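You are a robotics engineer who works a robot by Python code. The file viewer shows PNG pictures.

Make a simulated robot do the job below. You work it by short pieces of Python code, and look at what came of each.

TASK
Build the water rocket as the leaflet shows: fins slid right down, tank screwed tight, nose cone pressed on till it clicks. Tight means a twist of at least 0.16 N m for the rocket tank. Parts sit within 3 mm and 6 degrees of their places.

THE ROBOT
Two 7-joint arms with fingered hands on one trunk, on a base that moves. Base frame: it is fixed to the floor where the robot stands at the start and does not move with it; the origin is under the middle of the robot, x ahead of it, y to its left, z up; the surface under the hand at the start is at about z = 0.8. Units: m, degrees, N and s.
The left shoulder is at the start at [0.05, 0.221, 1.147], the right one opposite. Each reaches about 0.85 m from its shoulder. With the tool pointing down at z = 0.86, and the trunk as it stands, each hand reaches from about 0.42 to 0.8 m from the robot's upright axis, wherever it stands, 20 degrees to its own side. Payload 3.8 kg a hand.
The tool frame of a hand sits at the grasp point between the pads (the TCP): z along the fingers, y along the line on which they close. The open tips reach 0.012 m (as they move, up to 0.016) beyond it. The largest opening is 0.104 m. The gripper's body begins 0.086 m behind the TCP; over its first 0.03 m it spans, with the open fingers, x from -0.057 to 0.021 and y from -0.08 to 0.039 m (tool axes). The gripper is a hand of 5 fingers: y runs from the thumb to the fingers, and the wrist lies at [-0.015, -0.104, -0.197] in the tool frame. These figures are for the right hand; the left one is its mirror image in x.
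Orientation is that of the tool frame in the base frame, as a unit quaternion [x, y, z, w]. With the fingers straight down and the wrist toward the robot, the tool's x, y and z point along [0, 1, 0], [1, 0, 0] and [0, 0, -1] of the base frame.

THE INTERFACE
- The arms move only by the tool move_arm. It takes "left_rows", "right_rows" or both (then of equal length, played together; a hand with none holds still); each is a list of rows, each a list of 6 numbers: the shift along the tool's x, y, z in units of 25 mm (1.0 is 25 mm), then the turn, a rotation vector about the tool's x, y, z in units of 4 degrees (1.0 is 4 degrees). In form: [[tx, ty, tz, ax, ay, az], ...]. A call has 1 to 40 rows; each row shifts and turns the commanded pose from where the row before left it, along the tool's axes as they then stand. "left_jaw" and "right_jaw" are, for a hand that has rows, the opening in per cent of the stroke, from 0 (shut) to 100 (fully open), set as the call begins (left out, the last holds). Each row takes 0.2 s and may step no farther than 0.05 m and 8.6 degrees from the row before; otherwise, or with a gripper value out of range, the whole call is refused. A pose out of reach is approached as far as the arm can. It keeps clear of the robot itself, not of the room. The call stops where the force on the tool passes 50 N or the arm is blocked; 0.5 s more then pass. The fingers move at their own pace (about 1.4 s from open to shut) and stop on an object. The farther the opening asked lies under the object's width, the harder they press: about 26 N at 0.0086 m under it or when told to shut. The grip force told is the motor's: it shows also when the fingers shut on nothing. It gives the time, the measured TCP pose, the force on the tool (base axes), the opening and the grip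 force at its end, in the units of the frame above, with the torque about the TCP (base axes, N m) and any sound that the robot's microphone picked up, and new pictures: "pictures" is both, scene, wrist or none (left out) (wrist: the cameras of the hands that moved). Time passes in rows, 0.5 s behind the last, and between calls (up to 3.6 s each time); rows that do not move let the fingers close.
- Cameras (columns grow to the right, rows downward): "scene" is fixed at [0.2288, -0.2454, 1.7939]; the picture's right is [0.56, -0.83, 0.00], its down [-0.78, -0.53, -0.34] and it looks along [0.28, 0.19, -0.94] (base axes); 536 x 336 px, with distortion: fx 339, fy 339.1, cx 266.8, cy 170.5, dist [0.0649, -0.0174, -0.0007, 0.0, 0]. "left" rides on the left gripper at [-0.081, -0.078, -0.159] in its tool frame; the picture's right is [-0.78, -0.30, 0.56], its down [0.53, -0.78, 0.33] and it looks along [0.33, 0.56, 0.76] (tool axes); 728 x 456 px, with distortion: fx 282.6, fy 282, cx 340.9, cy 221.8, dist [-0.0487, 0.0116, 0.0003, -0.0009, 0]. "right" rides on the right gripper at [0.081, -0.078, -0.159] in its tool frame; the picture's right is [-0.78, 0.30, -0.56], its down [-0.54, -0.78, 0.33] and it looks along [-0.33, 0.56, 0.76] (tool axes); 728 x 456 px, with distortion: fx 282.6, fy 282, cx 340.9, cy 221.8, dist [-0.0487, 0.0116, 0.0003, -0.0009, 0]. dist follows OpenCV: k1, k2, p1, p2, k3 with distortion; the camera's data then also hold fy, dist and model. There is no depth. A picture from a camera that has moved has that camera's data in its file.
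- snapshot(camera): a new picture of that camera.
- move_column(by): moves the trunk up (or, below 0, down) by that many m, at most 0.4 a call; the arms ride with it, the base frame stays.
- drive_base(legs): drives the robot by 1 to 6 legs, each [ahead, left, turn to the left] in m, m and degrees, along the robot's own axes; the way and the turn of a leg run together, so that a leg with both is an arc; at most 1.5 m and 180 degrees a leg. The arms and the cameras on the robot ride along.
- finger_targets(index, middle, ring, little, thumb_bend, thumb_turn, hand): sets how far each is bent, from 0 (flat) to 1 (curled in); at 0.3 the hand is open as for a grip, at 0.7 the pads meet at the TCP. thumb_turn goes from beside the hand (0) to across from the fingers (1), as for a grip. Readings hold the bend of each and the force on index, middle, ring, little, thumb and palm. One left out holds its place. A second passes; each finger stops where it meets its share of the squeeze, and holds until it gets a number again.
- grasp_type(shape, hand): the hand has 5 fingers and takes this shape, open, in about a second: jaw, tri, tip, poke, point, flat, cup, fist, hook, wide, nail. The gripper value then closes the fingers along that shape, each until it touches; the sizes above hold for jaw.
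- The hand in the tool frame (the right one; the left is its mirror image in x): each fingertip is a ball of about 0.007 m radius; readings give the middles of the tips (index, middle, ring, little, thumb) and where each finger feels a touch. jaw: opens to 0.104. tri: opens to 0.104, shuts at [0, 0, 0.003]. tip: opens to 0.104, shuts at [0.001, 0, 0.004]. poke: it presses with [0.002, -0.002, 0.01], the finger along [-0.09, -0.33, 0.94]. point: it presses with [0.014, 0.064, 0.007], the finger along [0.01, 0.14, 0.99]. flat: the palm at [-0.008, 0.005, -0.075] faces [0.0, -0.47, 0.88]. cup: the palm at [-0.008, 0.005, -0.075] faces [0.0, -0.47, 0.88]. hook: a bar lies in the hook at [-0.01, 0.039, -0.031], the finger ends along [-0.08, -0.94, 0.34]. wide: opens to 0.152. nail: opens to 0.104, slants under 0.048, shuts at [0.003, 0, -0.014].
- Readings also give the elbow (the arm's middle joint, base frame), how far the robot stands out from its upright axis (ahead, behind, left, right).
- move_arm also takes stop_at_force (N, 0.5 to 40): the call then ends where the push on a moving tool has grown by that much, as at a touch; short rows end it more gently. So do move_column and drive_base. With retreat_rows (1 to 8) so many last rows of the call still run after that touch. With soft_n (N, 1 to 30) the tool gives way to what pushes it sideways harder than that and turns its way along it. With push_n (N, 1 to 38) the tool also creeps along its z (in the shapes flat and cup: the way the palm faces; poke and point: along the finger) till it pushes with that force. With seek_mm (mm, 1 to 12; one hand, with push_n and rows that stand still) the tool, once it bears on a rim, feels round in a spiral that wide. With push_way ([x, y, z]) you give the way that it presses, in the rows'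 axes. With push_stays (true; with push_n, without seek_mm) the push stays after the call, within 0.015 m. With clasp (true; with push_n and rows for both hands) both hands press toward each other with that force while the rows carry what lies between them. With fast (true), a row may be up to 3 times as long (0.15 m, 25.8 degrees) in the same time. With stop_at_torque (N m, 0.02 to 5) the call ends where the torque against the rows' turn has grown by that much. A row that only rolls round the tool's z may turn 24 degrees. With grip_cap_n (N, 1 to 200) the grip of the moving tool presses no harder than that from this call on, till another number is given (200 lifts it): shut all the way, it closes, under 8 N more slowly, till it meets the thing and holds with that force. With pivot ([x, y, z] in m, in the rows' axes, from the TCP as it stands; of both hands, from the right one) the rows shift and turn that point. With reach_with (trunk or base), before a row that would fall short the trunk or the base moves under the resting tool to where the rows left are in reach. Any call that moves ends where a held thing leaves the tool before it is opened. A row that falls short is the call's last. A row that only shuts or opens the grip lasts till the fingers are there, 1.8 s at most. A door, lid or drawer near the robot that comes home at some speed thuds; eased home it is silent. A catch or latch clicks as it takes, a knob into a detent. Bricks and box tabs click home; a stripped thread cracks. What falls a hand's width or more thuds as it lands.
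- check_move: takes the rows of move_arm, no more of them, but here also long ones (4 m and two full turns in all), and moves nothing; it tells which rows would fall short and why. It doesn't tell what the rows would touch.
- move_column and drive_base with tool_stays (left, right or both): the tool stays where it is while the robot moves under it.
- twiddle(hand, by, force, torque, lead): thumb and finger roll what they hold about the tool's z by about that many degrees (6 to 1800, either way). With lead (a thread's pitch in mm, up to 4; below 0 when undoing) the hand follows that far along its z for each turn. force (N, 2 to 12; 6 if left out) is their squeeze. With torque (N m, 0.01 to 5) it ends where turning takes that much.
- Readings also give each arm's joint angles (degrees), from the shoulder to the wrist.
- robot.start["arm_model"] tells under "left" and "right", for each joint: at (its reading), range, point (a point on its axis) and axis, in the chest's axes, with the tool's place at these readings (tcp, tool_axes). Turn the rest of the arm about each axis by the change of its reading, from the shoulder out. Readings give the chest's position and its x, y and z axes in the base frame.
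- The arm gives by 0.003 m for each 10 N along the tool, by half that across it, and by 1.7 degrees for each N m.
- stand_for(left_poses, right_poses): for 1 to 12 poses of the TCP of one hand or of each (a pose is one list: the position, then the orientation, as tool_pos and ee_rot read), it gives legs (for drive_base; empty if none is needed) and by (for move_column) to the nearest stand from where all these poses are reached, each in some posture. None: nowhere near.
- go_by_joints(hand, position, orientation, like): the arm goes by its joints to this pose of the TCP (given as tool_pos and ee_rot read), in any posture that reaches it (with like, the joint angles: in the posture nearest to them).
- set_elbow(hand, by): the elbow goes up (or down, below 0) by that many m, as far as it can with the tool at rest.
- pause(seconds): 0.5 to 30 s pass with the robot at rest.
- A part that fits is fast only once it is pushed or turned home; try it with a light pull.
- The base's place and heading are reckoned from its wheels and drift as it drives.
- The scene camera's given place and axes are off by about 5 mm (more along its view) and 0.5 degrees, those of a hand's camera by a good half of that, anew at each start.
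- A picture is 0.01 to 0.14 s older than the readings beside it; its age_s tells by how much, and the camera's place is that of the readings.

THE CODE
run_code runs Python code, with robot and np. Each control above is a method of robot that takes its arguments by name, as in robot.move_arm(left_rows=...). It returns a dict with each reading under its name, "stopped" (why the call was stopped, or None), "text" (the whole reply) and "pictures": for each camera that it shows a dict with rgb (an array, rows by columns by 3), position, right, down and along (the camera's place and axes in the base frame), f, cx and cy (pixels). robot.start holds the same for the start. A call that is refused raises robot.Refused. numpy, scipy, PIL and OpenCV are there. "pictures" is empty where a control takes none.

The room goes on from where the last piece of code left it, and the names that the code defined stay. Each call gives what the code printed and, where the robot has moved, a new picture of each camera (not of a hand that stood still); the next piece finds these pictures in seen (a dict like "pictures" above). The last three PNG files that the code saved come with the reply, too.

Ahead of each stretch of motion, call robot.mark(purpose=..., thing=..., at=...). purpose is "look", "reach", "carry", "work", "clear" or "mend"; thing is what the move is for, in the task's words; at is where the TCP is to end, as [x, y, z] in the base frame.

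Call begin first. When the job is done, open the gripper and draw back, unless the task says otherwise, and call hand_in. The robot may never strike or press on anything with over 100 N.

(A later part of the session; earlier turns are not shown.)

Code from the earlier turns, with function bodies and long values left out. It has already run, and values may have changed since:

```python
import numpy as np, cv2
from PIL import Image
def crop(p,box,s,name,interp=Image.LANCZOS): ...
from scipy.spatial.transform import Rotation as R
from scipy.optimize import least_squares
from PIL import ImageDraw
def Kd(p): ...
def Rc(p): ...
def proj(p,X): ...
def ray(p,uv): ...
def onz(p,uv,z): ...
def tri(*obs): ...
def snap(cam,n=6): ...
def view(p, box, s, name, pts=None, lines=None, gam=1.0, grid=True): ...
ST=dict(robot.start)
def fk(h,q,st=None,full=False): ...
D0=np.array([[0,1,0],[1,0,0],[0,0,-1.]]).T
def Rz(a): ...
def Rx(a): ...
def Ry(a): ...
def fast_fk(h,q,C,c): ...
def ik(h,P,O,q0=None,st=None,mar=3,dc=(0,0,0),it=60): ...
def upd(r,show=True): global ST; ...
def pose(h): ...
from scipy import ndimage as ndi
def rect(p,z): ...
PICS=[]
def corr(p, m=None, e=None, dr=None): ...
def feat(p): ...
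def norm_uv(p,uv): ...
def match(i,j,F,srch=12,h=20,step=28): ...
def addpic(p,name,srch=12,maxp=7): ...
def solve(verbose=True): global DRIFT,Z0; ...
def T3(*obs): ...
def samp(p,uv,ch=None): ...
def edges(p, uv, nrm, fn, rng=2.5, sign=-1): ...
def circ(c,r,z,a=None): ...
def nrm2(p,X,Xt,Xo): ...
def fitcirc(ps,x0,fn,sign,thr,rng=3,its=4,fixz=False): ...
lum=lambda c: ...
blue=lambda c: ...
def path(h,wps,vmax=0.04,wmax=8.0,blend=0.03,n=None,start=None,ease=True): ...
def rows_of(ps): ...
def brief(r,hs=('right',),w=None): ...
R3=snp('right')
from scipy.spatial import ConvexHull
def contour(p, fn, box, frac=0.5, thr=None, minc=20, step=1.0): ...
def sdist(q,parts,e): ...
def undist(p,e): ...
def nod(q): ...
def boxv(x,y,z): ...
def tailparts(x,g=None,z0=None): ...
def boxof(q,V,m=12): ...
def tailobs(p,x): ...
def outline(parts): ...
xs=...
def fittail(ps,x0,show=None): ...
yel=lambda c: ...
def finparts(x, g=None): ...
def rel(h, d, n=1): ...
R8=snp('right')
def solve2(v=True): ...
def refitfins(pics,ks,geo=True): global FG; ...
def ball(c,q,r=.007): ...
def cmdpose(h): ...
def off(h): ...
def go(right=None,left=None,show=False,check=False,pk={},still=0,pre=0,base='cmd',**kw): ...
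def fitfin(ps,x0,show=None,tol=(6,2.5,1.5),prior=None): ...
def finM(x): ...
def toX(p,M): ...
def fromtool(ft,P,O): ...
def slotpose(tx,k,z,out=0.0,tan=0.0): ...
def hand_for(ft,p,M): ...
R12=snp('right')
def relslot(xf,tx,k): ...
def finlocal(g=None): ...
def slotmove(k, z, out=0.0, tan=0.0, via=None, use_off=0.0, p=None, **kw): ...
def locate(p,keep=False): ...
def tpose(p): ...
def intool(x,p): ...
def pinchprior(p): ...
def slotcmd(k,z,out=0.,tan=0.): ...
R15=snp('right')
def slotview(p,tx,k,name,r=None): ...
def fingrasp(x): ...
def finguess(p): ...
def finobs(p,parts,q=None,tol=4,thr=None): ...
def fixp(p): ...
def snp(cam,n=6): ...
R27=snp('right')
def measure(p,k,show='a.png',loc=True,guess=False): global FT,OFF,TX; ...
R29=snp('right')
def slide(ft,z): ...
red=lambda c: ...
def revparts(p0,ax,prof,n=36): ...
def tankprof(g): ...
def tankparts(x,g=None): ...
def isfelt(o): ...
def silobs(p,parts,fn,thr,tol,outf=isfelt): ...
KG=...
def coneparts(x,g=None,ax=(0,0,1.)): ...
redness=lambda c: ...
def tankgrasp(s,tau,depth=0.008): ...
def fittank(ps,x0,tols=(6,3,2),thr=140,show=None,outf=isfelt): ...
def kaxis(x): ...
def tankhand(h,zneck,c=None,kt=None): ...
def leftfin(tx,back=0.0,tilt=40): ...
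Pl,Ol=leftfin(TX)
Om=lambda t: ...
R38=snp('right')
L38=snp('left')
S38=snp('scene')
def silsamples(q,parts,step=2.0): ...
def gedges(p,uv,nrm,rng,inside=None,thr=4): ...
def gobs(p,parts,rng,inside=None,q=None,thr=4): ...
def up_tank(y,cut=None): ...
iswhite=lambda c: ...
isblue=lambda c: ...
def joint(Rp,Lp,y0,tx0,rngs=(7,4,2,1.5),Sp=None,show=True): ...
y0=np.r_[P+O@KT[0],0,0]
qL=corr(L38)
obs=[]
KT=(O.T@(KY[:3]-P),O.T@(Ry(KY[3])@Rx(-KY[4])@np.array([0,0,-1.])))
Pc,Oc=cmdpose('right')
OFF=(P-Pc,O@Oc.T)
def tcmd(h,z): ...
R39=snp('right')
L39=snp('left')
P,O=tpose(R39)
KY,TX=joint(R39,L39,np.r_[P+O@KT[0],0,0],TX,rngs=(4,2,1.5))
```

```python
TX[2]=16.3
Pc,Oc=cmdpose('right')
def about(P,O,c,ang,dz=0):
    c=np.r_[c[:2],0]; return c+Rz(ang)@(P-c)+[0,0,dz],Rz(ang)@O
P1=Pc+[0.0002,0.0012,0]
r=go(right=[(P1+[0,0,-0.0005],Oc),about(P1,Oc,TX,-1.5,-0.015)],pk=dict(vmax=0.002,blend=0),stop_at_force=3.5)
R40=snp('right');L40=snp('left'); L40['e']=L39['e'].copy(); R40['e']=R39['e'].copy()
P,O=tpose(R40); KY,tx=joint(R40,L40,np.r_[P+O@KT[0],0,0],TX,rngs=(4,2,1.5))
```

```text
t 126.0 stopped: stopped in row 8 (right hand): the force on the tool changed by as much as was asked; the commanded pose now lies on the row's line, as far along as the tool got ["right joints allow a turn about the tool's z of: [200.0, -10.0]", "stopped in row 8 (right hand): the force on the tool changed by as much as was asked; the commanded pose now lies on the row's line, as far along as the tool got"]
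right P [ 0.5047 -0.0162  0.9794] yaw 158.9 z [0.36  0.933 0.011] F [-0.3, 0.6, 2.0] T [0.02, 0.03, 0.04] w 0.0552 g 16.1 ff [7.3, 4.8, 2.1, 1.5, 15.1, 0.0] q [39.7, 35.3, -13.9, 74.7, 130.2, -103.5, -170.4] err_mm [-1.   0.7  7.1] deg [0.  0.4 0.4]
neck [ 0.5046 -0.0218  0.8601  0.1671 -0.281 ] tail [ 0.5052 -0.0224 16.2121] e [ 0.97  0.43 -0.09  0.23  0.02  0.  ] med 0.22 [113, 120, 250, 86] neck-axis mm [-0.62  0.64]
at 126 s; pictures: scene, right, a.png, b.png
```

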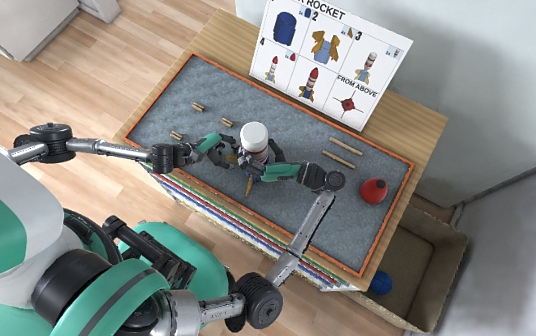

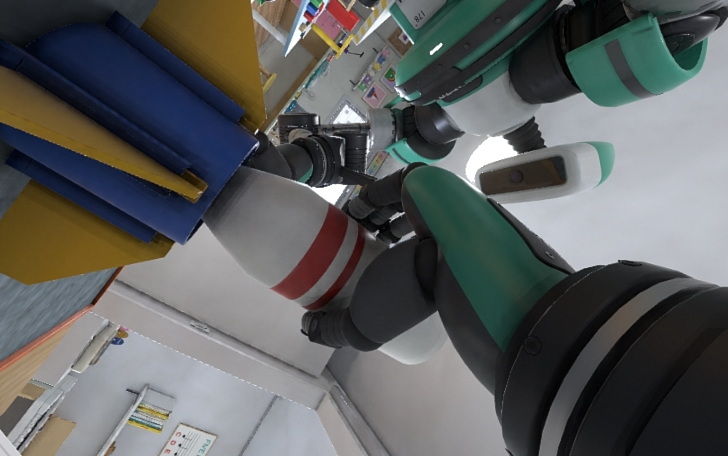

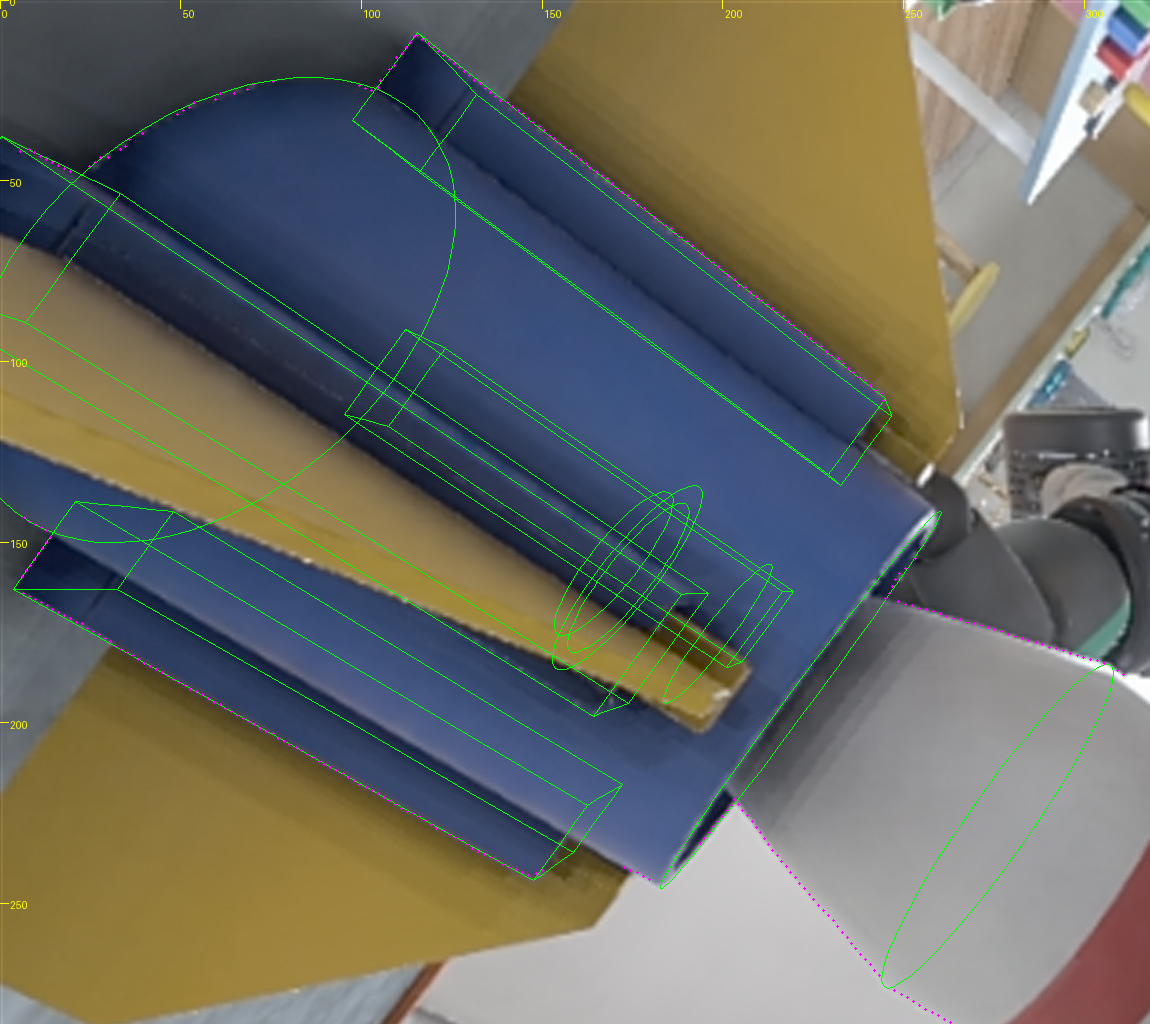

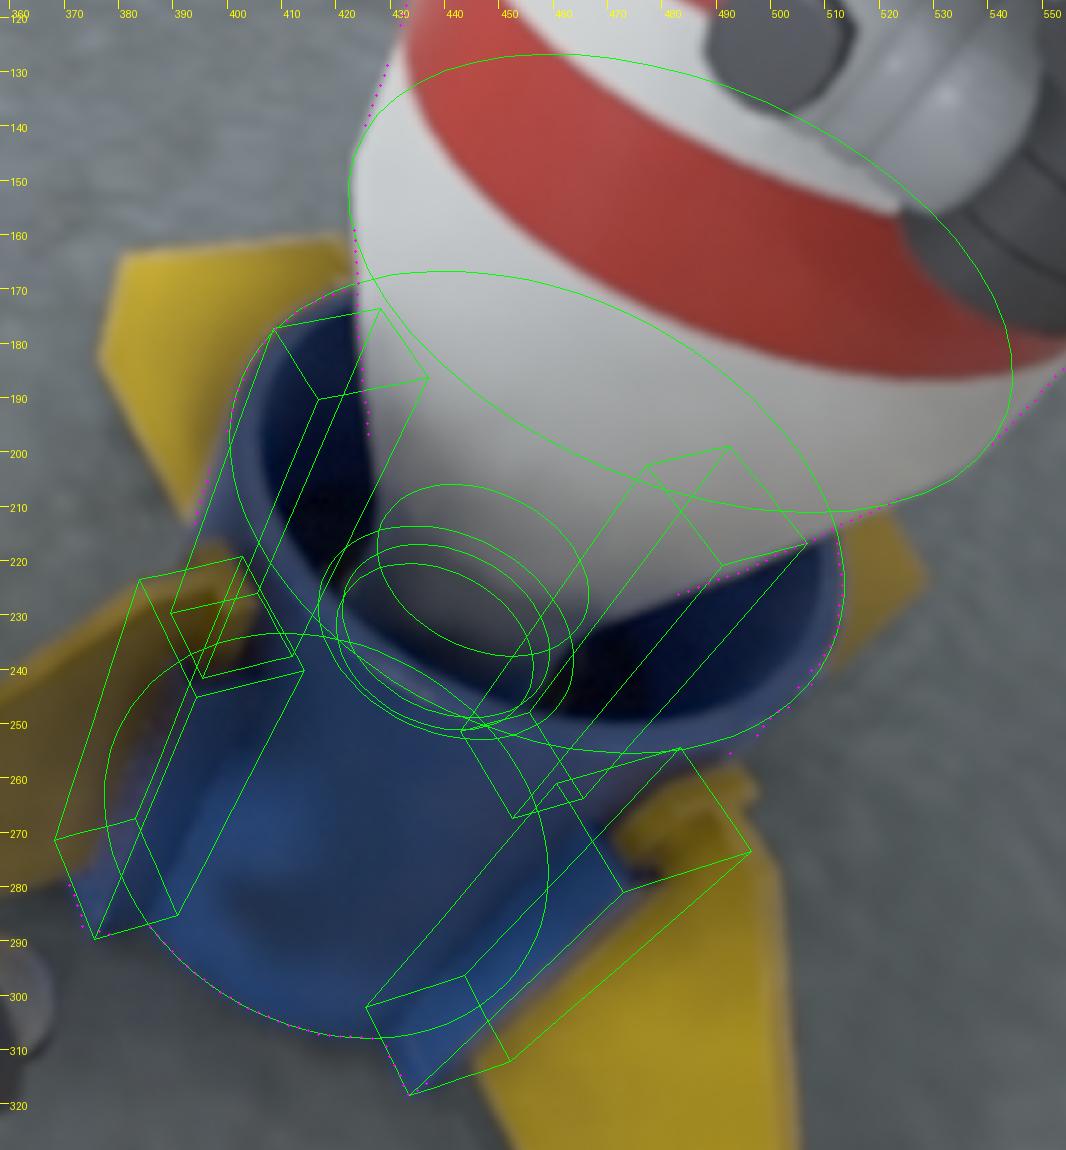

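```python
robot.mark(purpose='work',thing='rocket tail (steady it by a fin)',at=list(Pl))
r=upd(robot.move_arm(left_rows=[[0]*6]*3,left_jaw=0,grip_cap_n=12),False);brief(r,['left','right']);print(r['left_fingertips'])
Pc,Oc=cmdpose('right'); P,O=tpose(R40)
dn=Oc.T@np.array([0,0,-1.]); piv=O.T@(np.r_[tx[:2],P[2]]-P); print(dn,piv)
angs=[3,6]+[8]*7+[4]
rows=[[0,0,0,*map(float,dn*a/4)] for a in angs]
print(robot.check_move(right_rows=rows)['text'], L40['position'])
```

```text
t 128.5 stopped: None ["left joints allow a turn about the tool's z of: [360.0, -110.0]"]
left P [0.4856 0.0488 0.8456] yaw 16.2 z [ 0.179 -0.614 -0.769] F [0.9, 0.0, -0.1] T [-0.01, -0.01, 0.06] w 0.0001 g 11.7 ff [5.6, 4.9, 0.0, 0.0, 9.8, 0.1] q [44.1, 21.0, -65.2, 111.0, 3.8, -68.9, 104.1]
right P [ 0.5049 -0.0162  0.9794] yaw 158.9 z [0.36  0.933 0.008] F [-0.9, -0.4, 1.9] T [0.04, -0.01, 0.01] w 0.055 g 15.4 ff [7.7, 4.6, 2.1, 1.4, 14.8, 0.0] q [39.7, 35.3, -13.9, 74.7, 130.1, -103.5, -170.5]
[[-0.0075, 0.0041, 0.0044], [0.009, 0.0036, 0.0024], [0.0236, -0.0069, -0.0619], [0.0358, -0.0066, -0.0684], [0.0003, -0.0096, 0.0021]]
[ 0.9993  0.035  -0.013 ] [-0.     -0.0016 -0.0056]
every row is in reach
right fingertips at the last pose, as now bent (base frame): [[0.51, 0.017, 0.973], [0.51, 0.018, 0.989], [0.505, 0.019, 1.005], [0.493, 0.018, 1.02], [0.509, -0.054, 0.981]] [0.398  0.0639 1.02  ]
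at 128 s; pictures: scene, left
```

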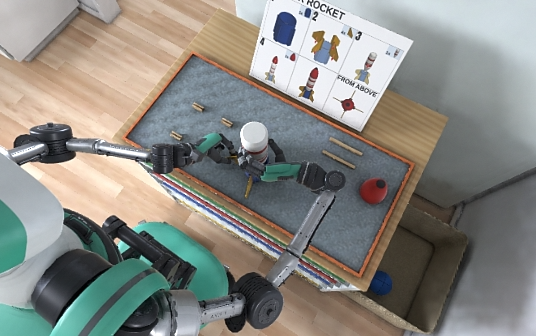

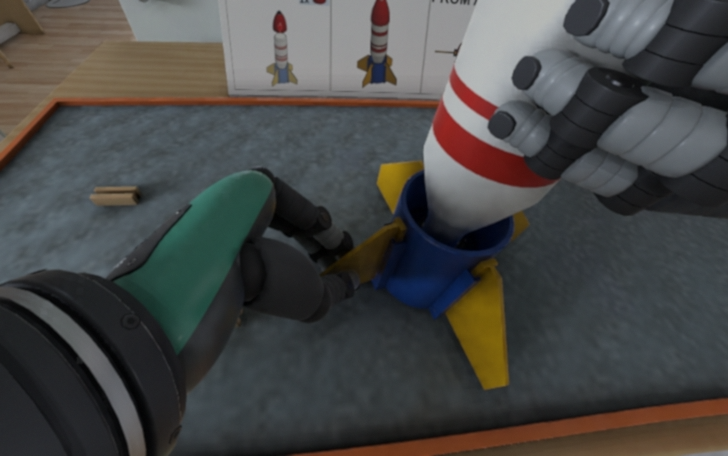

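```python
robot.mark(purpose='work',thing='rocket tank',at=[0.511,-0.021,0.979])
r=upd(robot.move_arm(right_rows=rows,pivot=[float(v) for v in piv],push_n=4,push_way=[float(v) for v in dn],stop_at_torque=0.2),False);brief(r,['right','left'])
R41=snp('right');L41=snp('left');S41=snp('scene'); L41['e']=L39['e'].copy(); R41['e']=np.zeros(6)
P,O=tpose(R41); print(P+O@KT[0]); off('right')
```

```text
t 131.0 stopped: None ["right joints allow a turn about the tool's z of: [60.0, -150.0]"]
right P [ 0.5094 -0.0208  0.9781] yaw 90.0 z [1.    0.    0.014] F [0.4, 0.6, 3.1] T [0.06, -0.03, 0.02] w 0.055 g 15.5 ff [7.7, 4.5, 2.1, 1.3, 14.8, 0.0] q [-7.8, 35.3, 0.3, 132.6, 69.1, -23.3, -123.0]
left P [0.4855 0.0489 0.8456] yaw 16.2 z [ 0.181 -0.616 -0.767] F [0.7, -0.9, -0.4] T [0.03, -0.02, 0.02] w 0.0005 g 12.1 ff [5.7, 5.2, 0.0, 0.0, 10.2, 0.0] q [44.1, 21.0, -65.2, 111.0, 3.8, -69.0, 104.1]
[ 0.5046 -0.0244  0.8588]
right cmd [ 0.5099 -0.021   0.9772] meas-cmd mm [-0.5  0.2  0.9] deg [-0.06 -0.12  0.02]
at 131 s; pictures: scene, right
```

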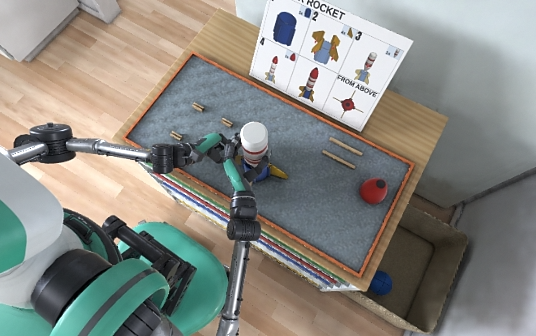

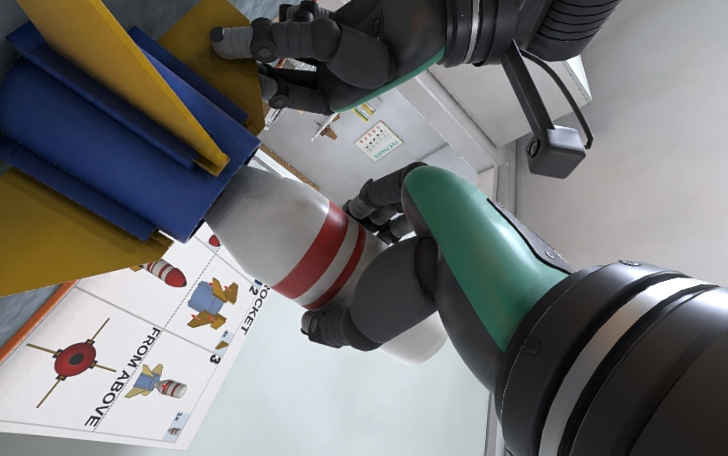

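```python
KY,tx=joint(R41,L41,np.r_[P+O@KT[0],0,0],TX,rngs=(4,2,1.5),show=False)
qn=np.array(ST['right_joint angles']); Pc,Oc=cmdpose('right')
ztop=0.8590+KG[6]
Pt=np.r_[tx[:2],ztop-0.012]
for dz in (0,0.08,0.15):
    q=qn
    for P_,O_ in path('right',[(Pt,Rz(90)@D0)],start=(Pc,Oc)): q,e=ik('right',P_,O_,q,dc=(0,0,dz))
    out=[(90,q.round(),round(e))]
    for sg in (1,-1):
        qq=q;last=None
        for yaw in range(90,90+sg*260,sg*10):
            qq,e=ik('right',Pt,Rz(yaw)@D0,qq,dc=(0,0,dz),mar=2)
            if e>1: break
            last=(yaw,qq.round())
        out.append(last)
    print(dz,out)
for ytop in (90,120,150,180,200):
  for yend in (0,-40,-80,-110):
    W=[(Pc+[0,0,0.035],Oc),(Pt,Rz(90)@D0)]+([(Pt,Rz(ytop)@D0)] if ytop>90 else [])
    rows=rows_of(path('right',W,start=(Pc,Oc),wmax=12,blend=0.005))+[[0,0,0,0,0,(ytop-yend)/4/4]]*4
    t=robot.check_move(right_rows=rows)['text'].split('\n')[0]; print(ytop,yend,len(rows),t[:260])
```

```text
neck [ 0.5069 -0.0213  0.8596 -1.3376 -0.5847] tail [ 0.5049 -0.0224 15.5554] e [-0.03  0.86  0.12  0.23 -0.24  0.06] med 0.2 [114, 60, 218, 65] neck-axis mm [2.05 1.08]
0 [(90, array([  66.,   31.,  -21.,   90.,   86., -112.,  -45.]), 0), (190, array([ 134.,   11., -145.,   60.,  155., -113., -165.])), (-140, array([ 139.,    8., -145.,   68.,  142., -110.,  170.]))]
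0.08 [(90, array([  55.,   32.,  -20.,   93.,   82., -106.,  -51.]), 0), (210, array([ 119.,   19., -122.,   68.,  125., -113., -170.])), (-130, array([ 131.,   12., -138.,   75.,  129., -102.,  170.]))]
0.15 [(90, array([  43.,   20.,   -8.,   92.,   65., -111.,  -61.]), 0), (210, array([ 104.,   22., -109.,   67.,  111., -113., -166.])), (-70, array([  32.,  -21.,   -9.,  104.,  -59., -113.,   54.]))]
90 0 14 every row is in reach
90 -40 14 every row is in reach
90 -80 14 every row is in reach
90 -110 14 every row is in reach
120 0 17 every row is in reach
120 -40 17 every row is in reach
120 -80 17 every row is in reach
120 -110 17 every row is in reach
150 0 19 every row is in reach
150 -40 19 every row is in reach
150 -80 19 every row is in reach
150 -110 19 every row is in reach
180 0 22 every row is in reach
180 -40 22 every row is in reach
180 -80 22 every row is in reach
180 -110 22 every row is in reach
200 0 23 every row is in reach
200 -40 23 every row is in reach
200 -80 23 every row is in reach
200 -110 23 every row is in reach
at 131 s; pictures: scene
```

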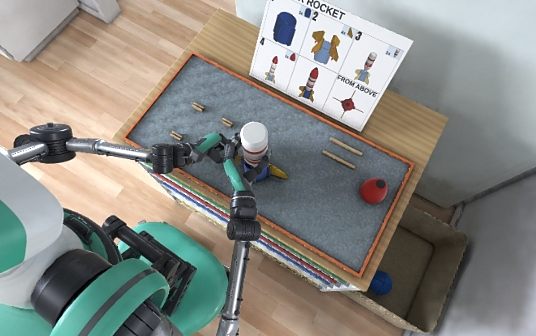

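```python
AXc=np.array([0.5052,-0.0228]); Pt=np.r_[AXc,ztop-0.015]
W=[(Pc+[0,0,0.03],Oc),(Pt,Rz(90)@D0)]
rows=[[0]*6]*2+rows_of(path('right',W,start=(Pc,Oc),vmax=0.02,wmax=8.3,blend=0.008))+[[0,0,0,0,0,-a/4] for a in (10,16,18,18,12,6)]
robot.mark(purpose='reach',thing='rocket tank (grip from above)',at=list(Pt))
r=upd(robot.move_arm(right_rows=rows,right_jaw=92),False);brief(r,['right','left'])
R42=snp('right');L42=snp('left');S42=snp('scene'); L42['e']=L39['e'].copy()
```

```text
t 137.0 stopped: None ["right joints allow a turn about the tool's z of: [310.0, -30.0]"]
right P [ 0.5056 -0.0241  1.0497] yaw 169.9 z [-0.001  0.007 -1.   ] F [-0.4, 0.4, 0.3] T [-0.04, -0.03, -0.03] w 0.096 g 0.1 ff [0.1, 0.0, 0.0, 0.0, 0.1, 0.0] q [121.9, 23.9, -117.9, 58.9, 142.9, -115.2, -135.9]
left P [0.4857 0.0488 0.8454] yaw 16.2 z [ 0.18  -0.615 -0.768] F [-0.6, 0.3, -0.1] T [-0.03, -0.01, -0.01] w 0.0001 g 12.3 ff [4.9, 5.2, 0.0, 0.0, 9.9, 0.0] q [43.7, 21.0, -65.3, 110.5, 3.7, -68.4, 104.1]
at 137 s; pictures: scene, right
```

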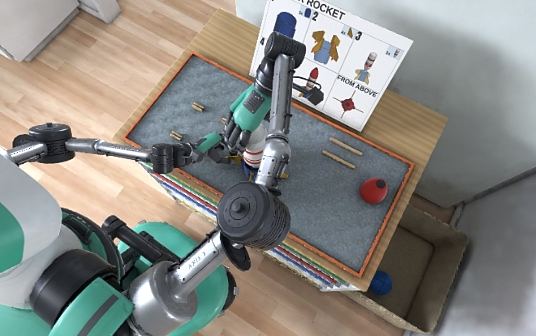

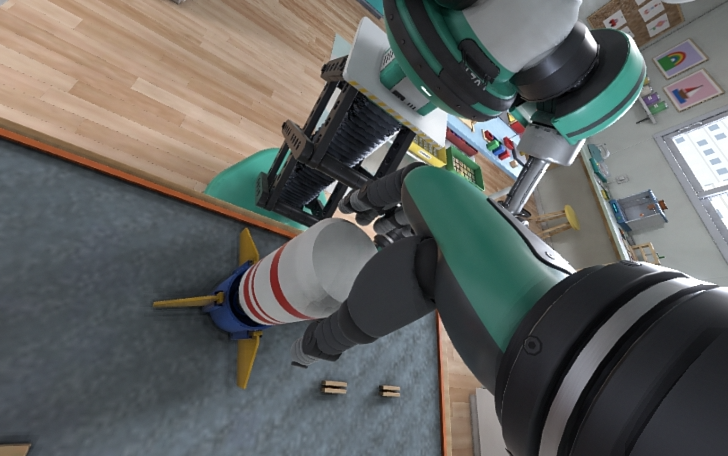

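```python
locate(R42)
def fit_up(Rp,Lp,Sp,y0,rngs=(6,3,2,1.5)):
    y=np.array(y0,float);cut=max(0.01,y[2]+KG[6]-1.012)
    for rg in rngs:
        ob=[]
        if Rp is not None: ob.append((nod(corr(Rp)),None,gobs(Rp,up_tank(y),rg,iswhite,thr=8)[0]))
        if Lp is not None: ob.append((nod(corr(Lp)),cut,gobs(Lp,up_tank(y,cut),rg,iswhite)[0]))
        if Sp is not None: ob.append((nod(corr(Sp)),None,gobs(Sp,up_tank(y),min(rg,2.5),iswhite,thr=25)[0]))
        s=least_squares(lambda z:np.concatenate([sdist(q,up_tank(z,c),e) for q,c,e in ob if len(e)]),y,loss='cauchy',f_scale=.4 if rg<3 else 1,x_scale=[.001]*3+[1,1],max_nfev=15);y=s.x
    top=y[:3]+Ry(y[3])@Rx(-y[4])@np.array([0,0,KG[6]]); print('tank',y,'top',top,np.median(abs(s.fun)).round(2),[len(e) for _,_,e in ob]); return y,top
KY,top=fit_up(R42,L42,S42,np.r_[AXc,0.859,0,0]); P,O=tpose(R42); print('top in tool',O.T@(top-P))
view(corr(R42),(140,190,420,400),4,'a.png',gam=.7,lines=outline(up_tank(KY)))
view(corr(L42),(340,0,728,330),3,'b.png',gam=.7,lines=outline(up_tank(KY,.06)[1:]))
```

```text
e [ 0.9   2.04  0.13 -0.04  0.05  0.01] n 150 med 0.09
tank [ 0.5004 -0.0199  0.8616  1.4645 -1.059 ] top [ 0.5056 -0.0237  1.0661] 0.34 [50, 219, 7]
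top in tool [ 0.0005  0.0006 -0.0165]
at 137 s; pictures: a.png, b.png
```

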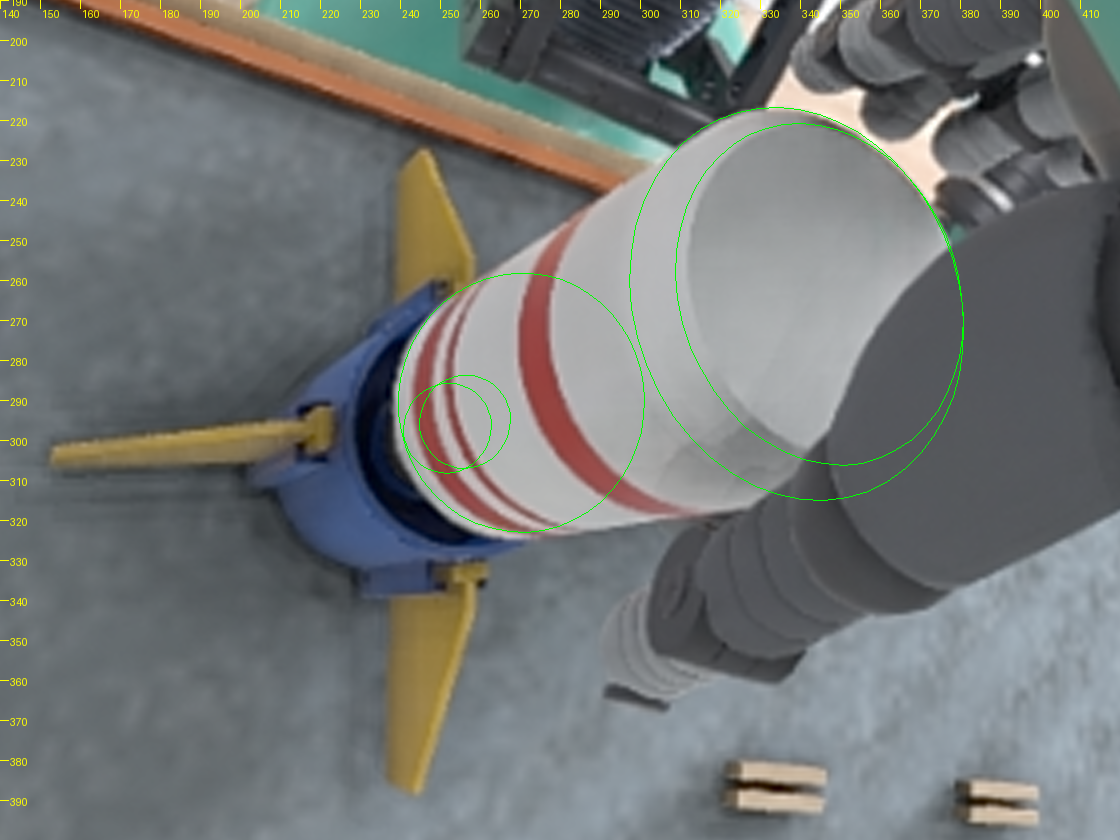

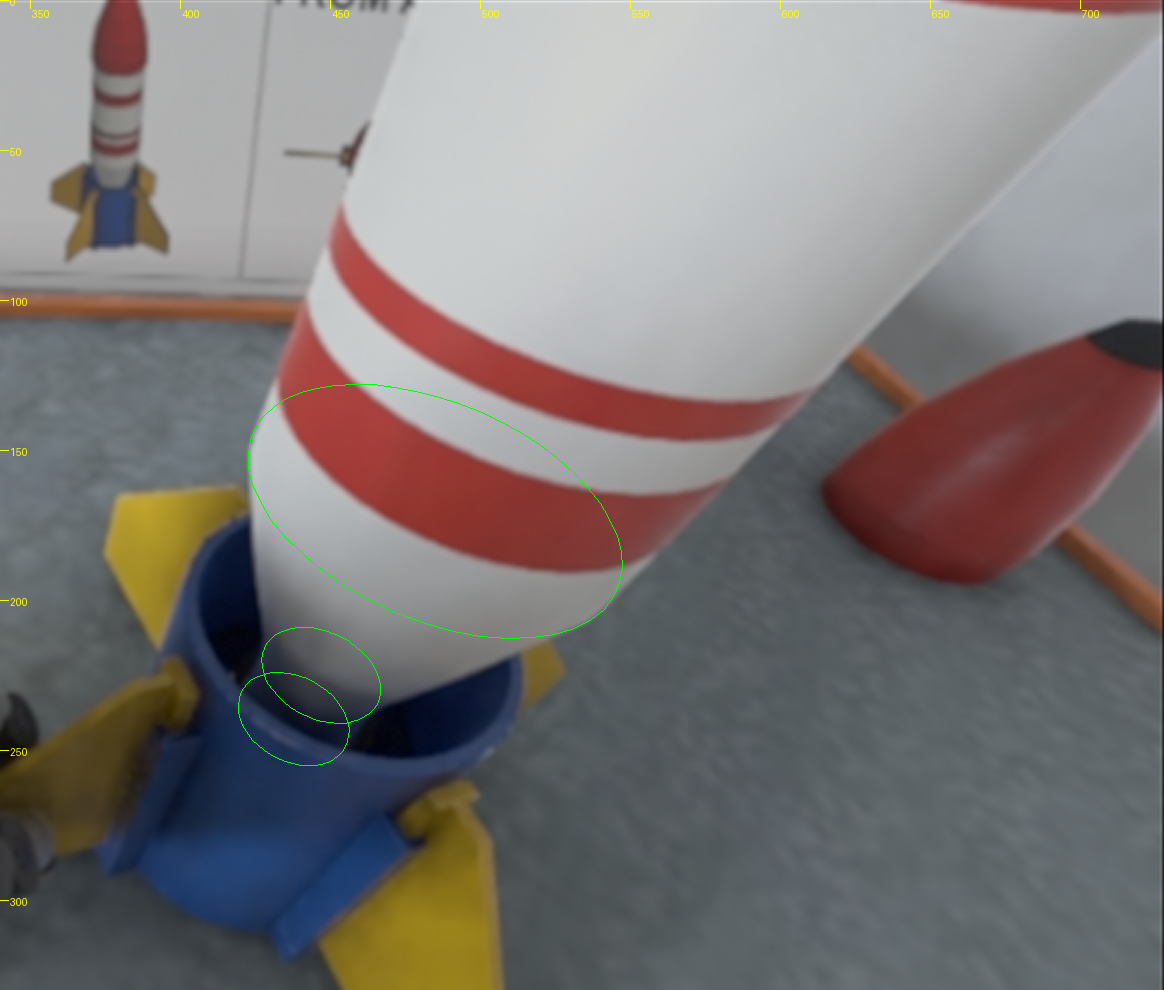

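```python
robot.mark(purpose='work',thing='rocket tank',at=[0.5052,-0.0228,1.045])
r=upd(robot.move_arm(right_rows=[[0]*6]*1,right_jaw=45,grip_cap_n=6),False);brief(r);print(r['right_fingertips'])
```

```text
t 138.5 stopped: None ["right joints allow a turn about the tool's z of: [310.0, -30.0]"]
right P [ 0.5056 -0.0239  1.0494] yaw 169.8 z [-0.002  0.006 -1.   ] F [-0.2, 0.1, 0.7] T [-0.02, 0.02, 0.0] w 0.06 g 6.1 ff [2.6, 2.4, 0.0, 0.1, 4.5, 0.0] q [121.8, 24.0, -117.7, 58.9, 142.7, -115.1, -135.6]
[[0.0058, 0.0382, 0.0038], [-0.0117, 0.0381, 0.0038], [-0.0283, 0.0322, 0.0], [-0.0436, 0.0347, -0.0121], [-0.0002, -0.0369, 0.0022]]
at 139 s; pictures: scene, right
```

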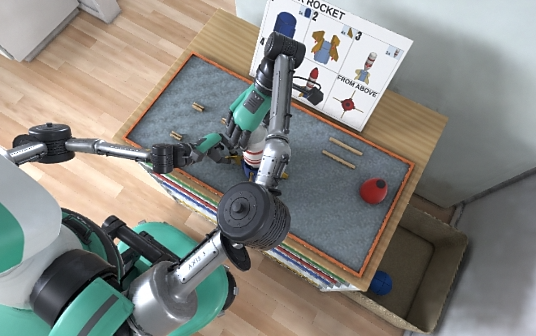

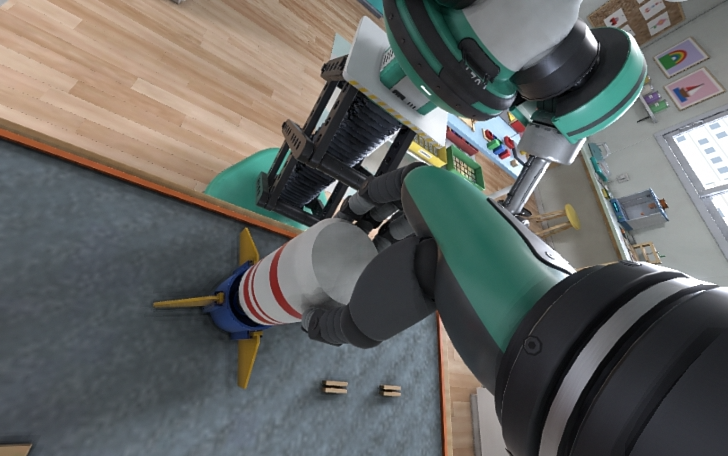

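```python
def stripez(p):
    # height of the wide stripe's lower edge on the tank, seen by the left camera, about the tail's axis
    q=corr(p); a=np.arange(100,185,3.); x=np.array([0.9415]) if 'z0' not in p else np.array([p['z0']])
    best=None
    for z in np.arange(0.92,0.955,0.0001):
        u=proj(q,circ(AXc,.0325,z+.001,a)); v=proj(q,circ(AXc,.0325,z-.001,a))
        c=lambda w:ndi.map_coordinates(redness(p['f32']),[w[:,1],w[:,0]],order=1).mean()
        s=c(u)-c(v)
        if best is None or s>best[0]: best=(s,z)
    return round(best[1],4)
def stroke(angs,tq=0.12,push=3,**kw):
    rows=[[0,0,0,0,0,a/4] for a in angs]
    r=upd(robot.move_arm(right_rows=rows,push_n=push,stop_at_torque=tq,**kw),False);brief(r,['right','left']); return r
locate(L42); print(stripez(L40),stripez(L42))
angs=[5,10]+[13]*17+[9,5]
print(robot.check_move(right_rows=[[0,0,0,0,0,a/4] for a in angs])['text'].split('\n')[0])
r=stroke(angs)
R43=snp('right');L43=snp('left');S43=snp('scene'); locate(L43); print(stripez(L43))
view(L43,(300,0,728,400),2.6,'b.png',gam=.7)
```

```text
e [ 1.7  -0.33 -0.16  0.16 -0.06 -0.05] n 246 med 0.08
0.9447 0.943
every row is in reach
t 143.3 stopped: None ["right joints allow a turn about the tool's z of: [60.0, -280.0]"]
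right P [ 0.5053 -0.0227  1.0457] yaw -80.0 z [-0.001 -0.006 -1.   ] F [-0.2, 0.9, 3.8] T [0.03, -0.02, -0.01] w 0.0592 g 5.5 ff [2.4, 2.0, 0.0, 0.0, 5.5, 0.0] q [146.4, 19.0, -134.9, 96.8, 108.5, -93.4, 134.4]
left P [0.4855 0.0489 0.8457] yaw 16.2 z [ 0.18  -0.615 -0.768] F [0.3, -1.3, 1.5] T [-0.01, 0.01, 0.01] w 0.0002 g 11.9 ff [5.7, 5.1, 0.1, 0.0, 10.4, 0.0] q [43.8, 20.9, -65.3, 110.5, 3.6, -68.5, 104.1]
e [ 1.54 -0.35 -0.26  0.15 -0.06 -0.05] n 250 med 0.09
0.9418
at 143 s; pictures: scene, right, b.png
```

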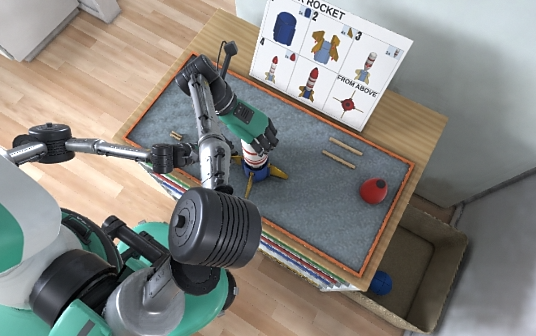

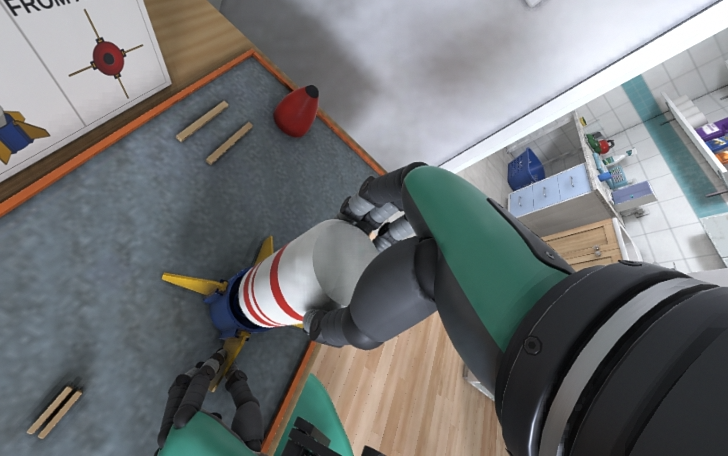

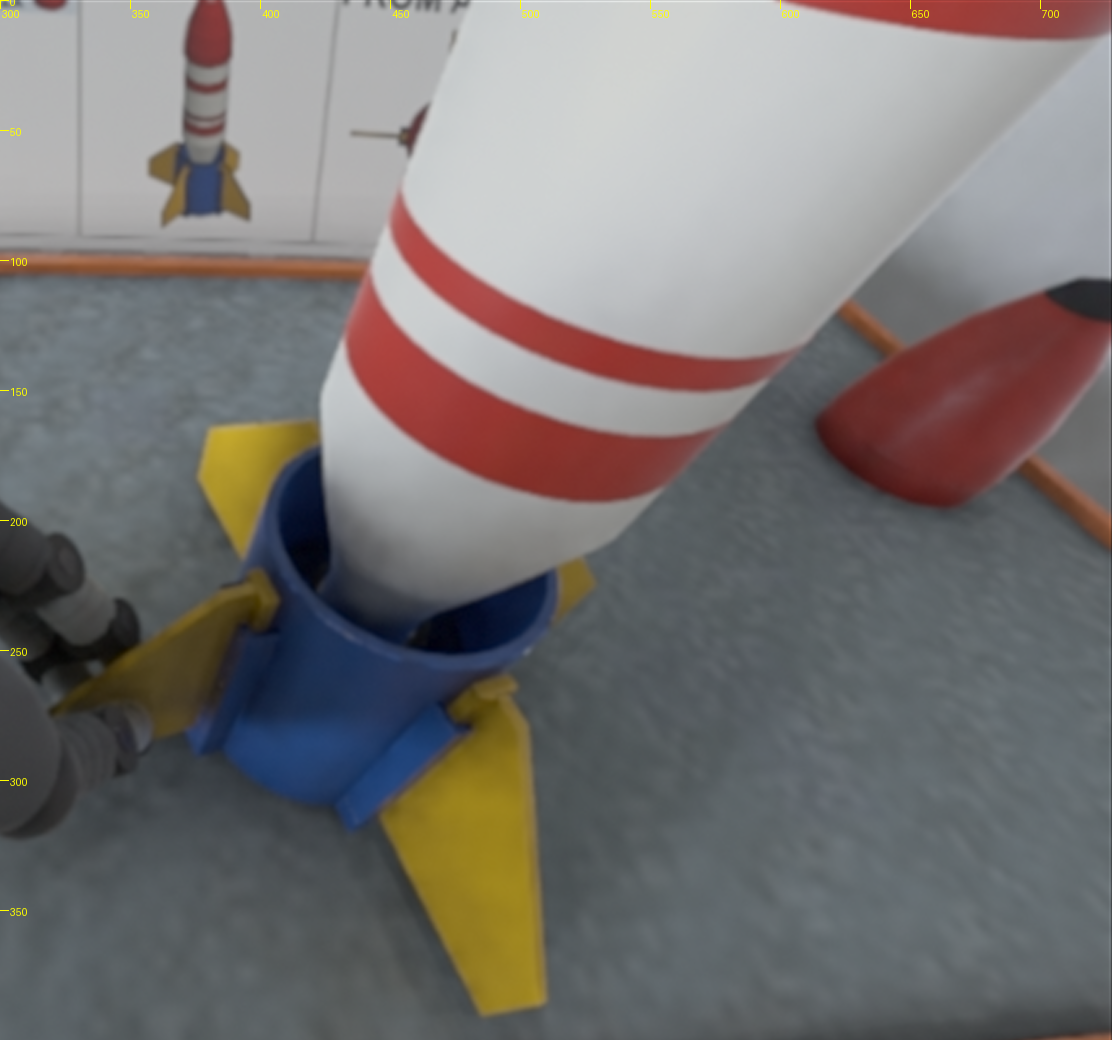

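```python
def windback(total,cap=6):
    n=int(np.ceil((total-30)/20)); angs=[9]+[(total-30)/n]*n+[14,7]
    Pc,Oc=cmdpose('right')
    rows=[[0]*6]+[[0,0,0,0,0,-a/4] for a in angs]
    t=robot.check_move(right_rows=rows)['text'].split('\n')[0]; assert t.startswith('every'),t
    r=upd(robot.move_arm(right_rows=rows,right_jaw=84),False);brief(r)
    r=upd(robot.move_arm(right_rows=[[0]*6],right_jaw=45,grip_cap_n=cap),False);brief(r)
windback(250)
r=stroke(angs)
R44=snp('right');L44=snp('left');S44=snp('scene'); locate(L44); print(stripez(L44))
view(L44,(300,0,728,400),2.6,'b.png',gam=.7)
```

```text
t 147.7 stopped: None ["right joints allow a turn about the tool's z of: [310.0, -30.0]"]
right P [ 0.5054 -0.0226  1.0451] yaw 170.2 z [ 0.002  0.004 -1.   ] F [-0.5, 0.7, -0.7] T [-0.01, -0.01, 0.04] w 0.0895 g 0.1 ff [0.0, 0.1, 0.1, 0.0, 0.0, 0.0] q [122.1, 24.4, -117.2, 59.8, 142.2, -115.1, -135.3]
t 149.0 stopped: None ["right joints allow a turn about the tool's z of: [310.0, -30.0]"]
right P [ 0.5046 -0.0233  1.0443] yaw 170.2 z [-0.001  0.004 -1.   ] F [-0.4, 0.4, 0.1] T [-0.01, 0.03, 0.05] w 0.0618 g 5.6 ff [2.4, 1.9, 0.0, 0.1, 3.4, 0.1] q [121.9, 24.4, -117.1, 59.8, 142.2, -115.1, -135.3]
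t 153.6 stopped: None ["right joints allow a turn about the tool's z of: [60.0, -280.0]"]
right P [ 0.5042 -0.0234  1.0409] yaw -79.9 z [ 0.  0. -1.] F [-1.0, 0.0, 2.0] T [0.01, 0.0, -0.01] w 0.0573 g 6.5 ff [2.6, 2.1, 0.1, 0.0, 4.5, 0.0] q [145.4, 20.9, -133.0, 97.7, 106.5, -94.7, 135.3]
left P [0.4855 0.049  0.8458] yaw 16.2 z [ 0.18  -0.615 -0.768] F [0.5, -0.1, 0.3] T [0.0, -0.04, 0.02] w 0.0 g 12.0 ff [5.6, 5.7, 0.0, 0.1, 10.6, 0.1] q [44.1, 20.9, -65.1, 111.1, 3.8, -69.1, 104.0]
e [ 1.58 -0.42 -0.26  0.17 -0.06 -0.05] n 247 med 0.1
0.9388
at 154 s; pictures: scene, right, b.png
```

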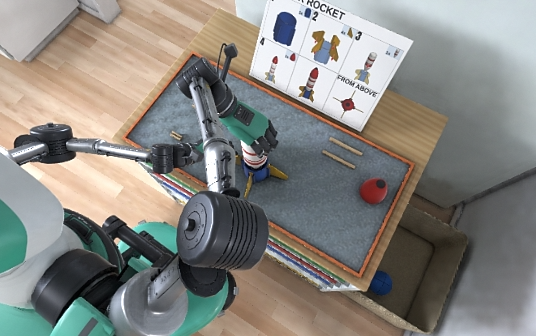

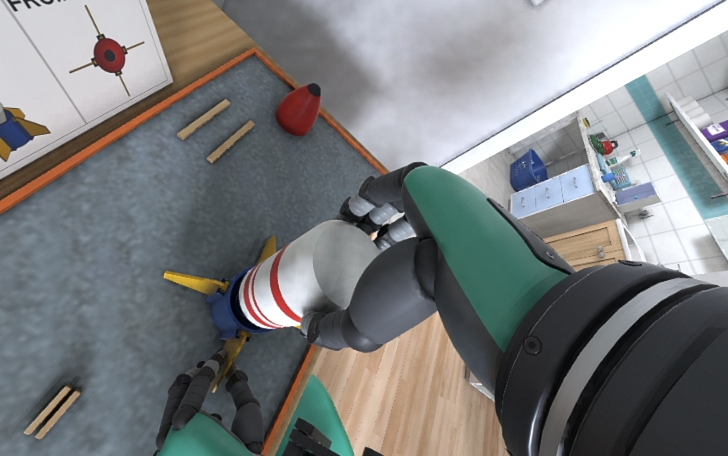

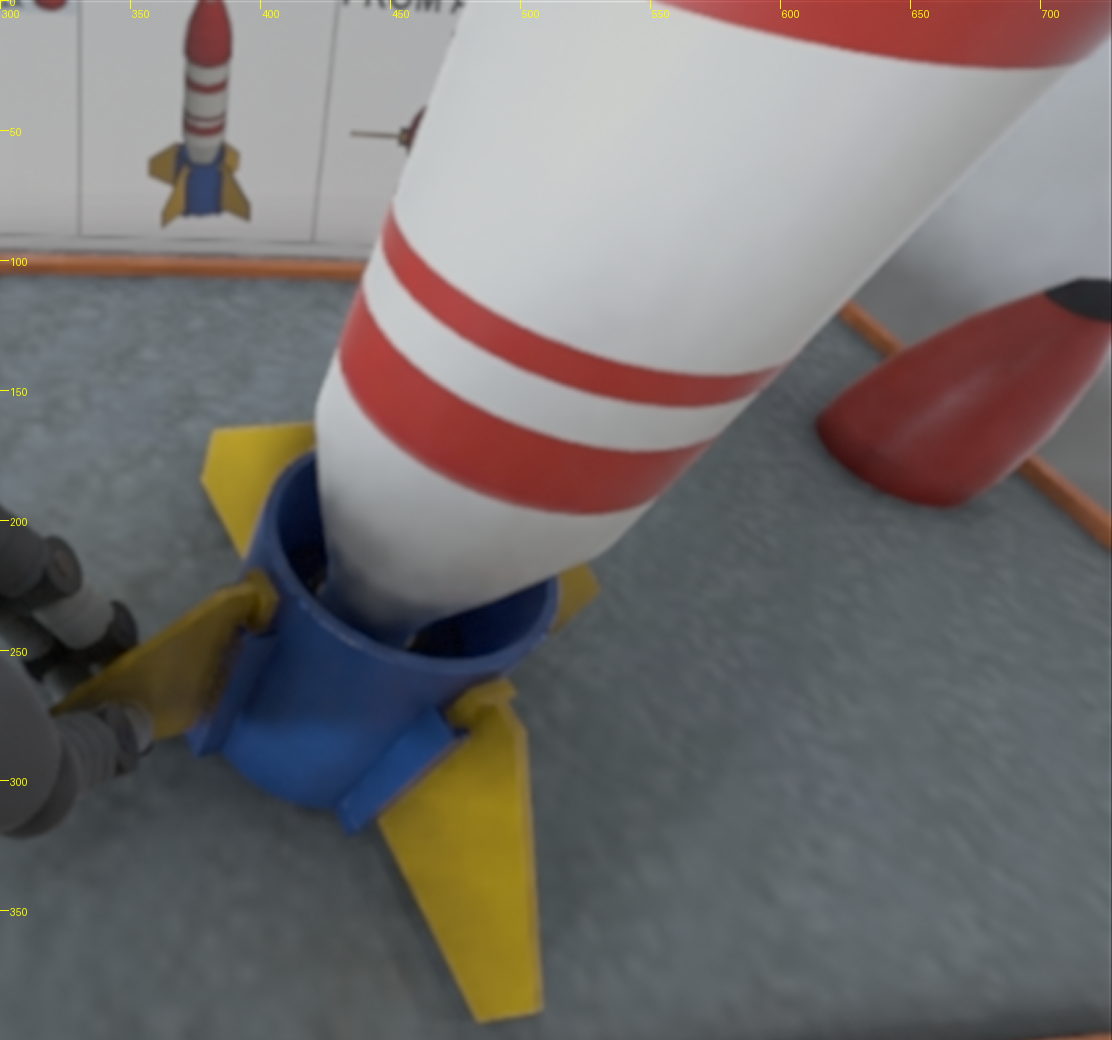

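```python
windback(250)
r=stroke([5]+[10]*24+[5])
R45=snp('right');L45=snp('left');S45=snp('scene'); locate(L45); print(stripez(L45))
view(L45,(300,0,728,400),2.6,'b.png',gam=.7)
```

```text
t 158.3 stopped: None ["right joints allow a turn about the tool's z of: [310.0, -30.0]"]
right P [ 0.5064 -0.0238  1.0396] yaw 170.0 z [-0.003  0.    -1.   ] F [0.0, 0.0, -0.6] T [0.0, 0.02, -0.04] w 0.0855 g 0.1 ff [0.0, 0.0, 0.0, 0.0, 0.1, 0.0] q [119.4, 25.2, -113.6, 59.8, 139.3, -115.7, -134.1]
t 159.6 stopped: None ["right joints allow a turn about the tool's z of: [310.0, -30.0]"]
right P [ 0.504  -0.0228  1.0414] yaw 170.0 z [-0.003 -0.003 -1.   ] F [0.2, -0.8, 0.6] T [0.02, -0.04, -0.01] w 0.0595 g 5.9 ff [3.9, 1.1, 0.0, 0.0, 4.8, 0.0] q [119.3, 25.1, -113.5, 59.8, 139.3, -115.7, -134.0]
t 165.2 stopped: None ["right joints allow a turn about the tool's z of: [60.0, -280.0]"]
right P [ 0.5045 -0.0226  1.0365] yaw -80.1 z [ 0.004  0.004 -1.   ] F [-0.3, 1.8, 1.3] T [-0.02, 0.01, 0.02] w 0.0576 g 6.2 ff [4.0, 1.1, 0.0, 0.0, 5.6, 0.0] q [137.2, 26.1, -123.4, 97.6, 99.0, -101.8, 137.6]
left P [0.4857 0.049  0.8456] yaw 16.2 z [ 0.18  -0.615 -0.768] F [1.0, -0.1, 0.9] T [-0.01, -0.01, 0.02] w 0.0 g 11.9 ff [6.3, 4.8, 0.0, 0.1, 10.5, 0.0] q [43.8, 20.9, -65.1, 110.7, 3.7, -68.7, 104.0]
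e [ 1.62 -0.3  -0.27  0.16 -0.05 -0.05] n 244 med 0.08
0.9368
at 165 s; pictures: scene, right, b.png
```

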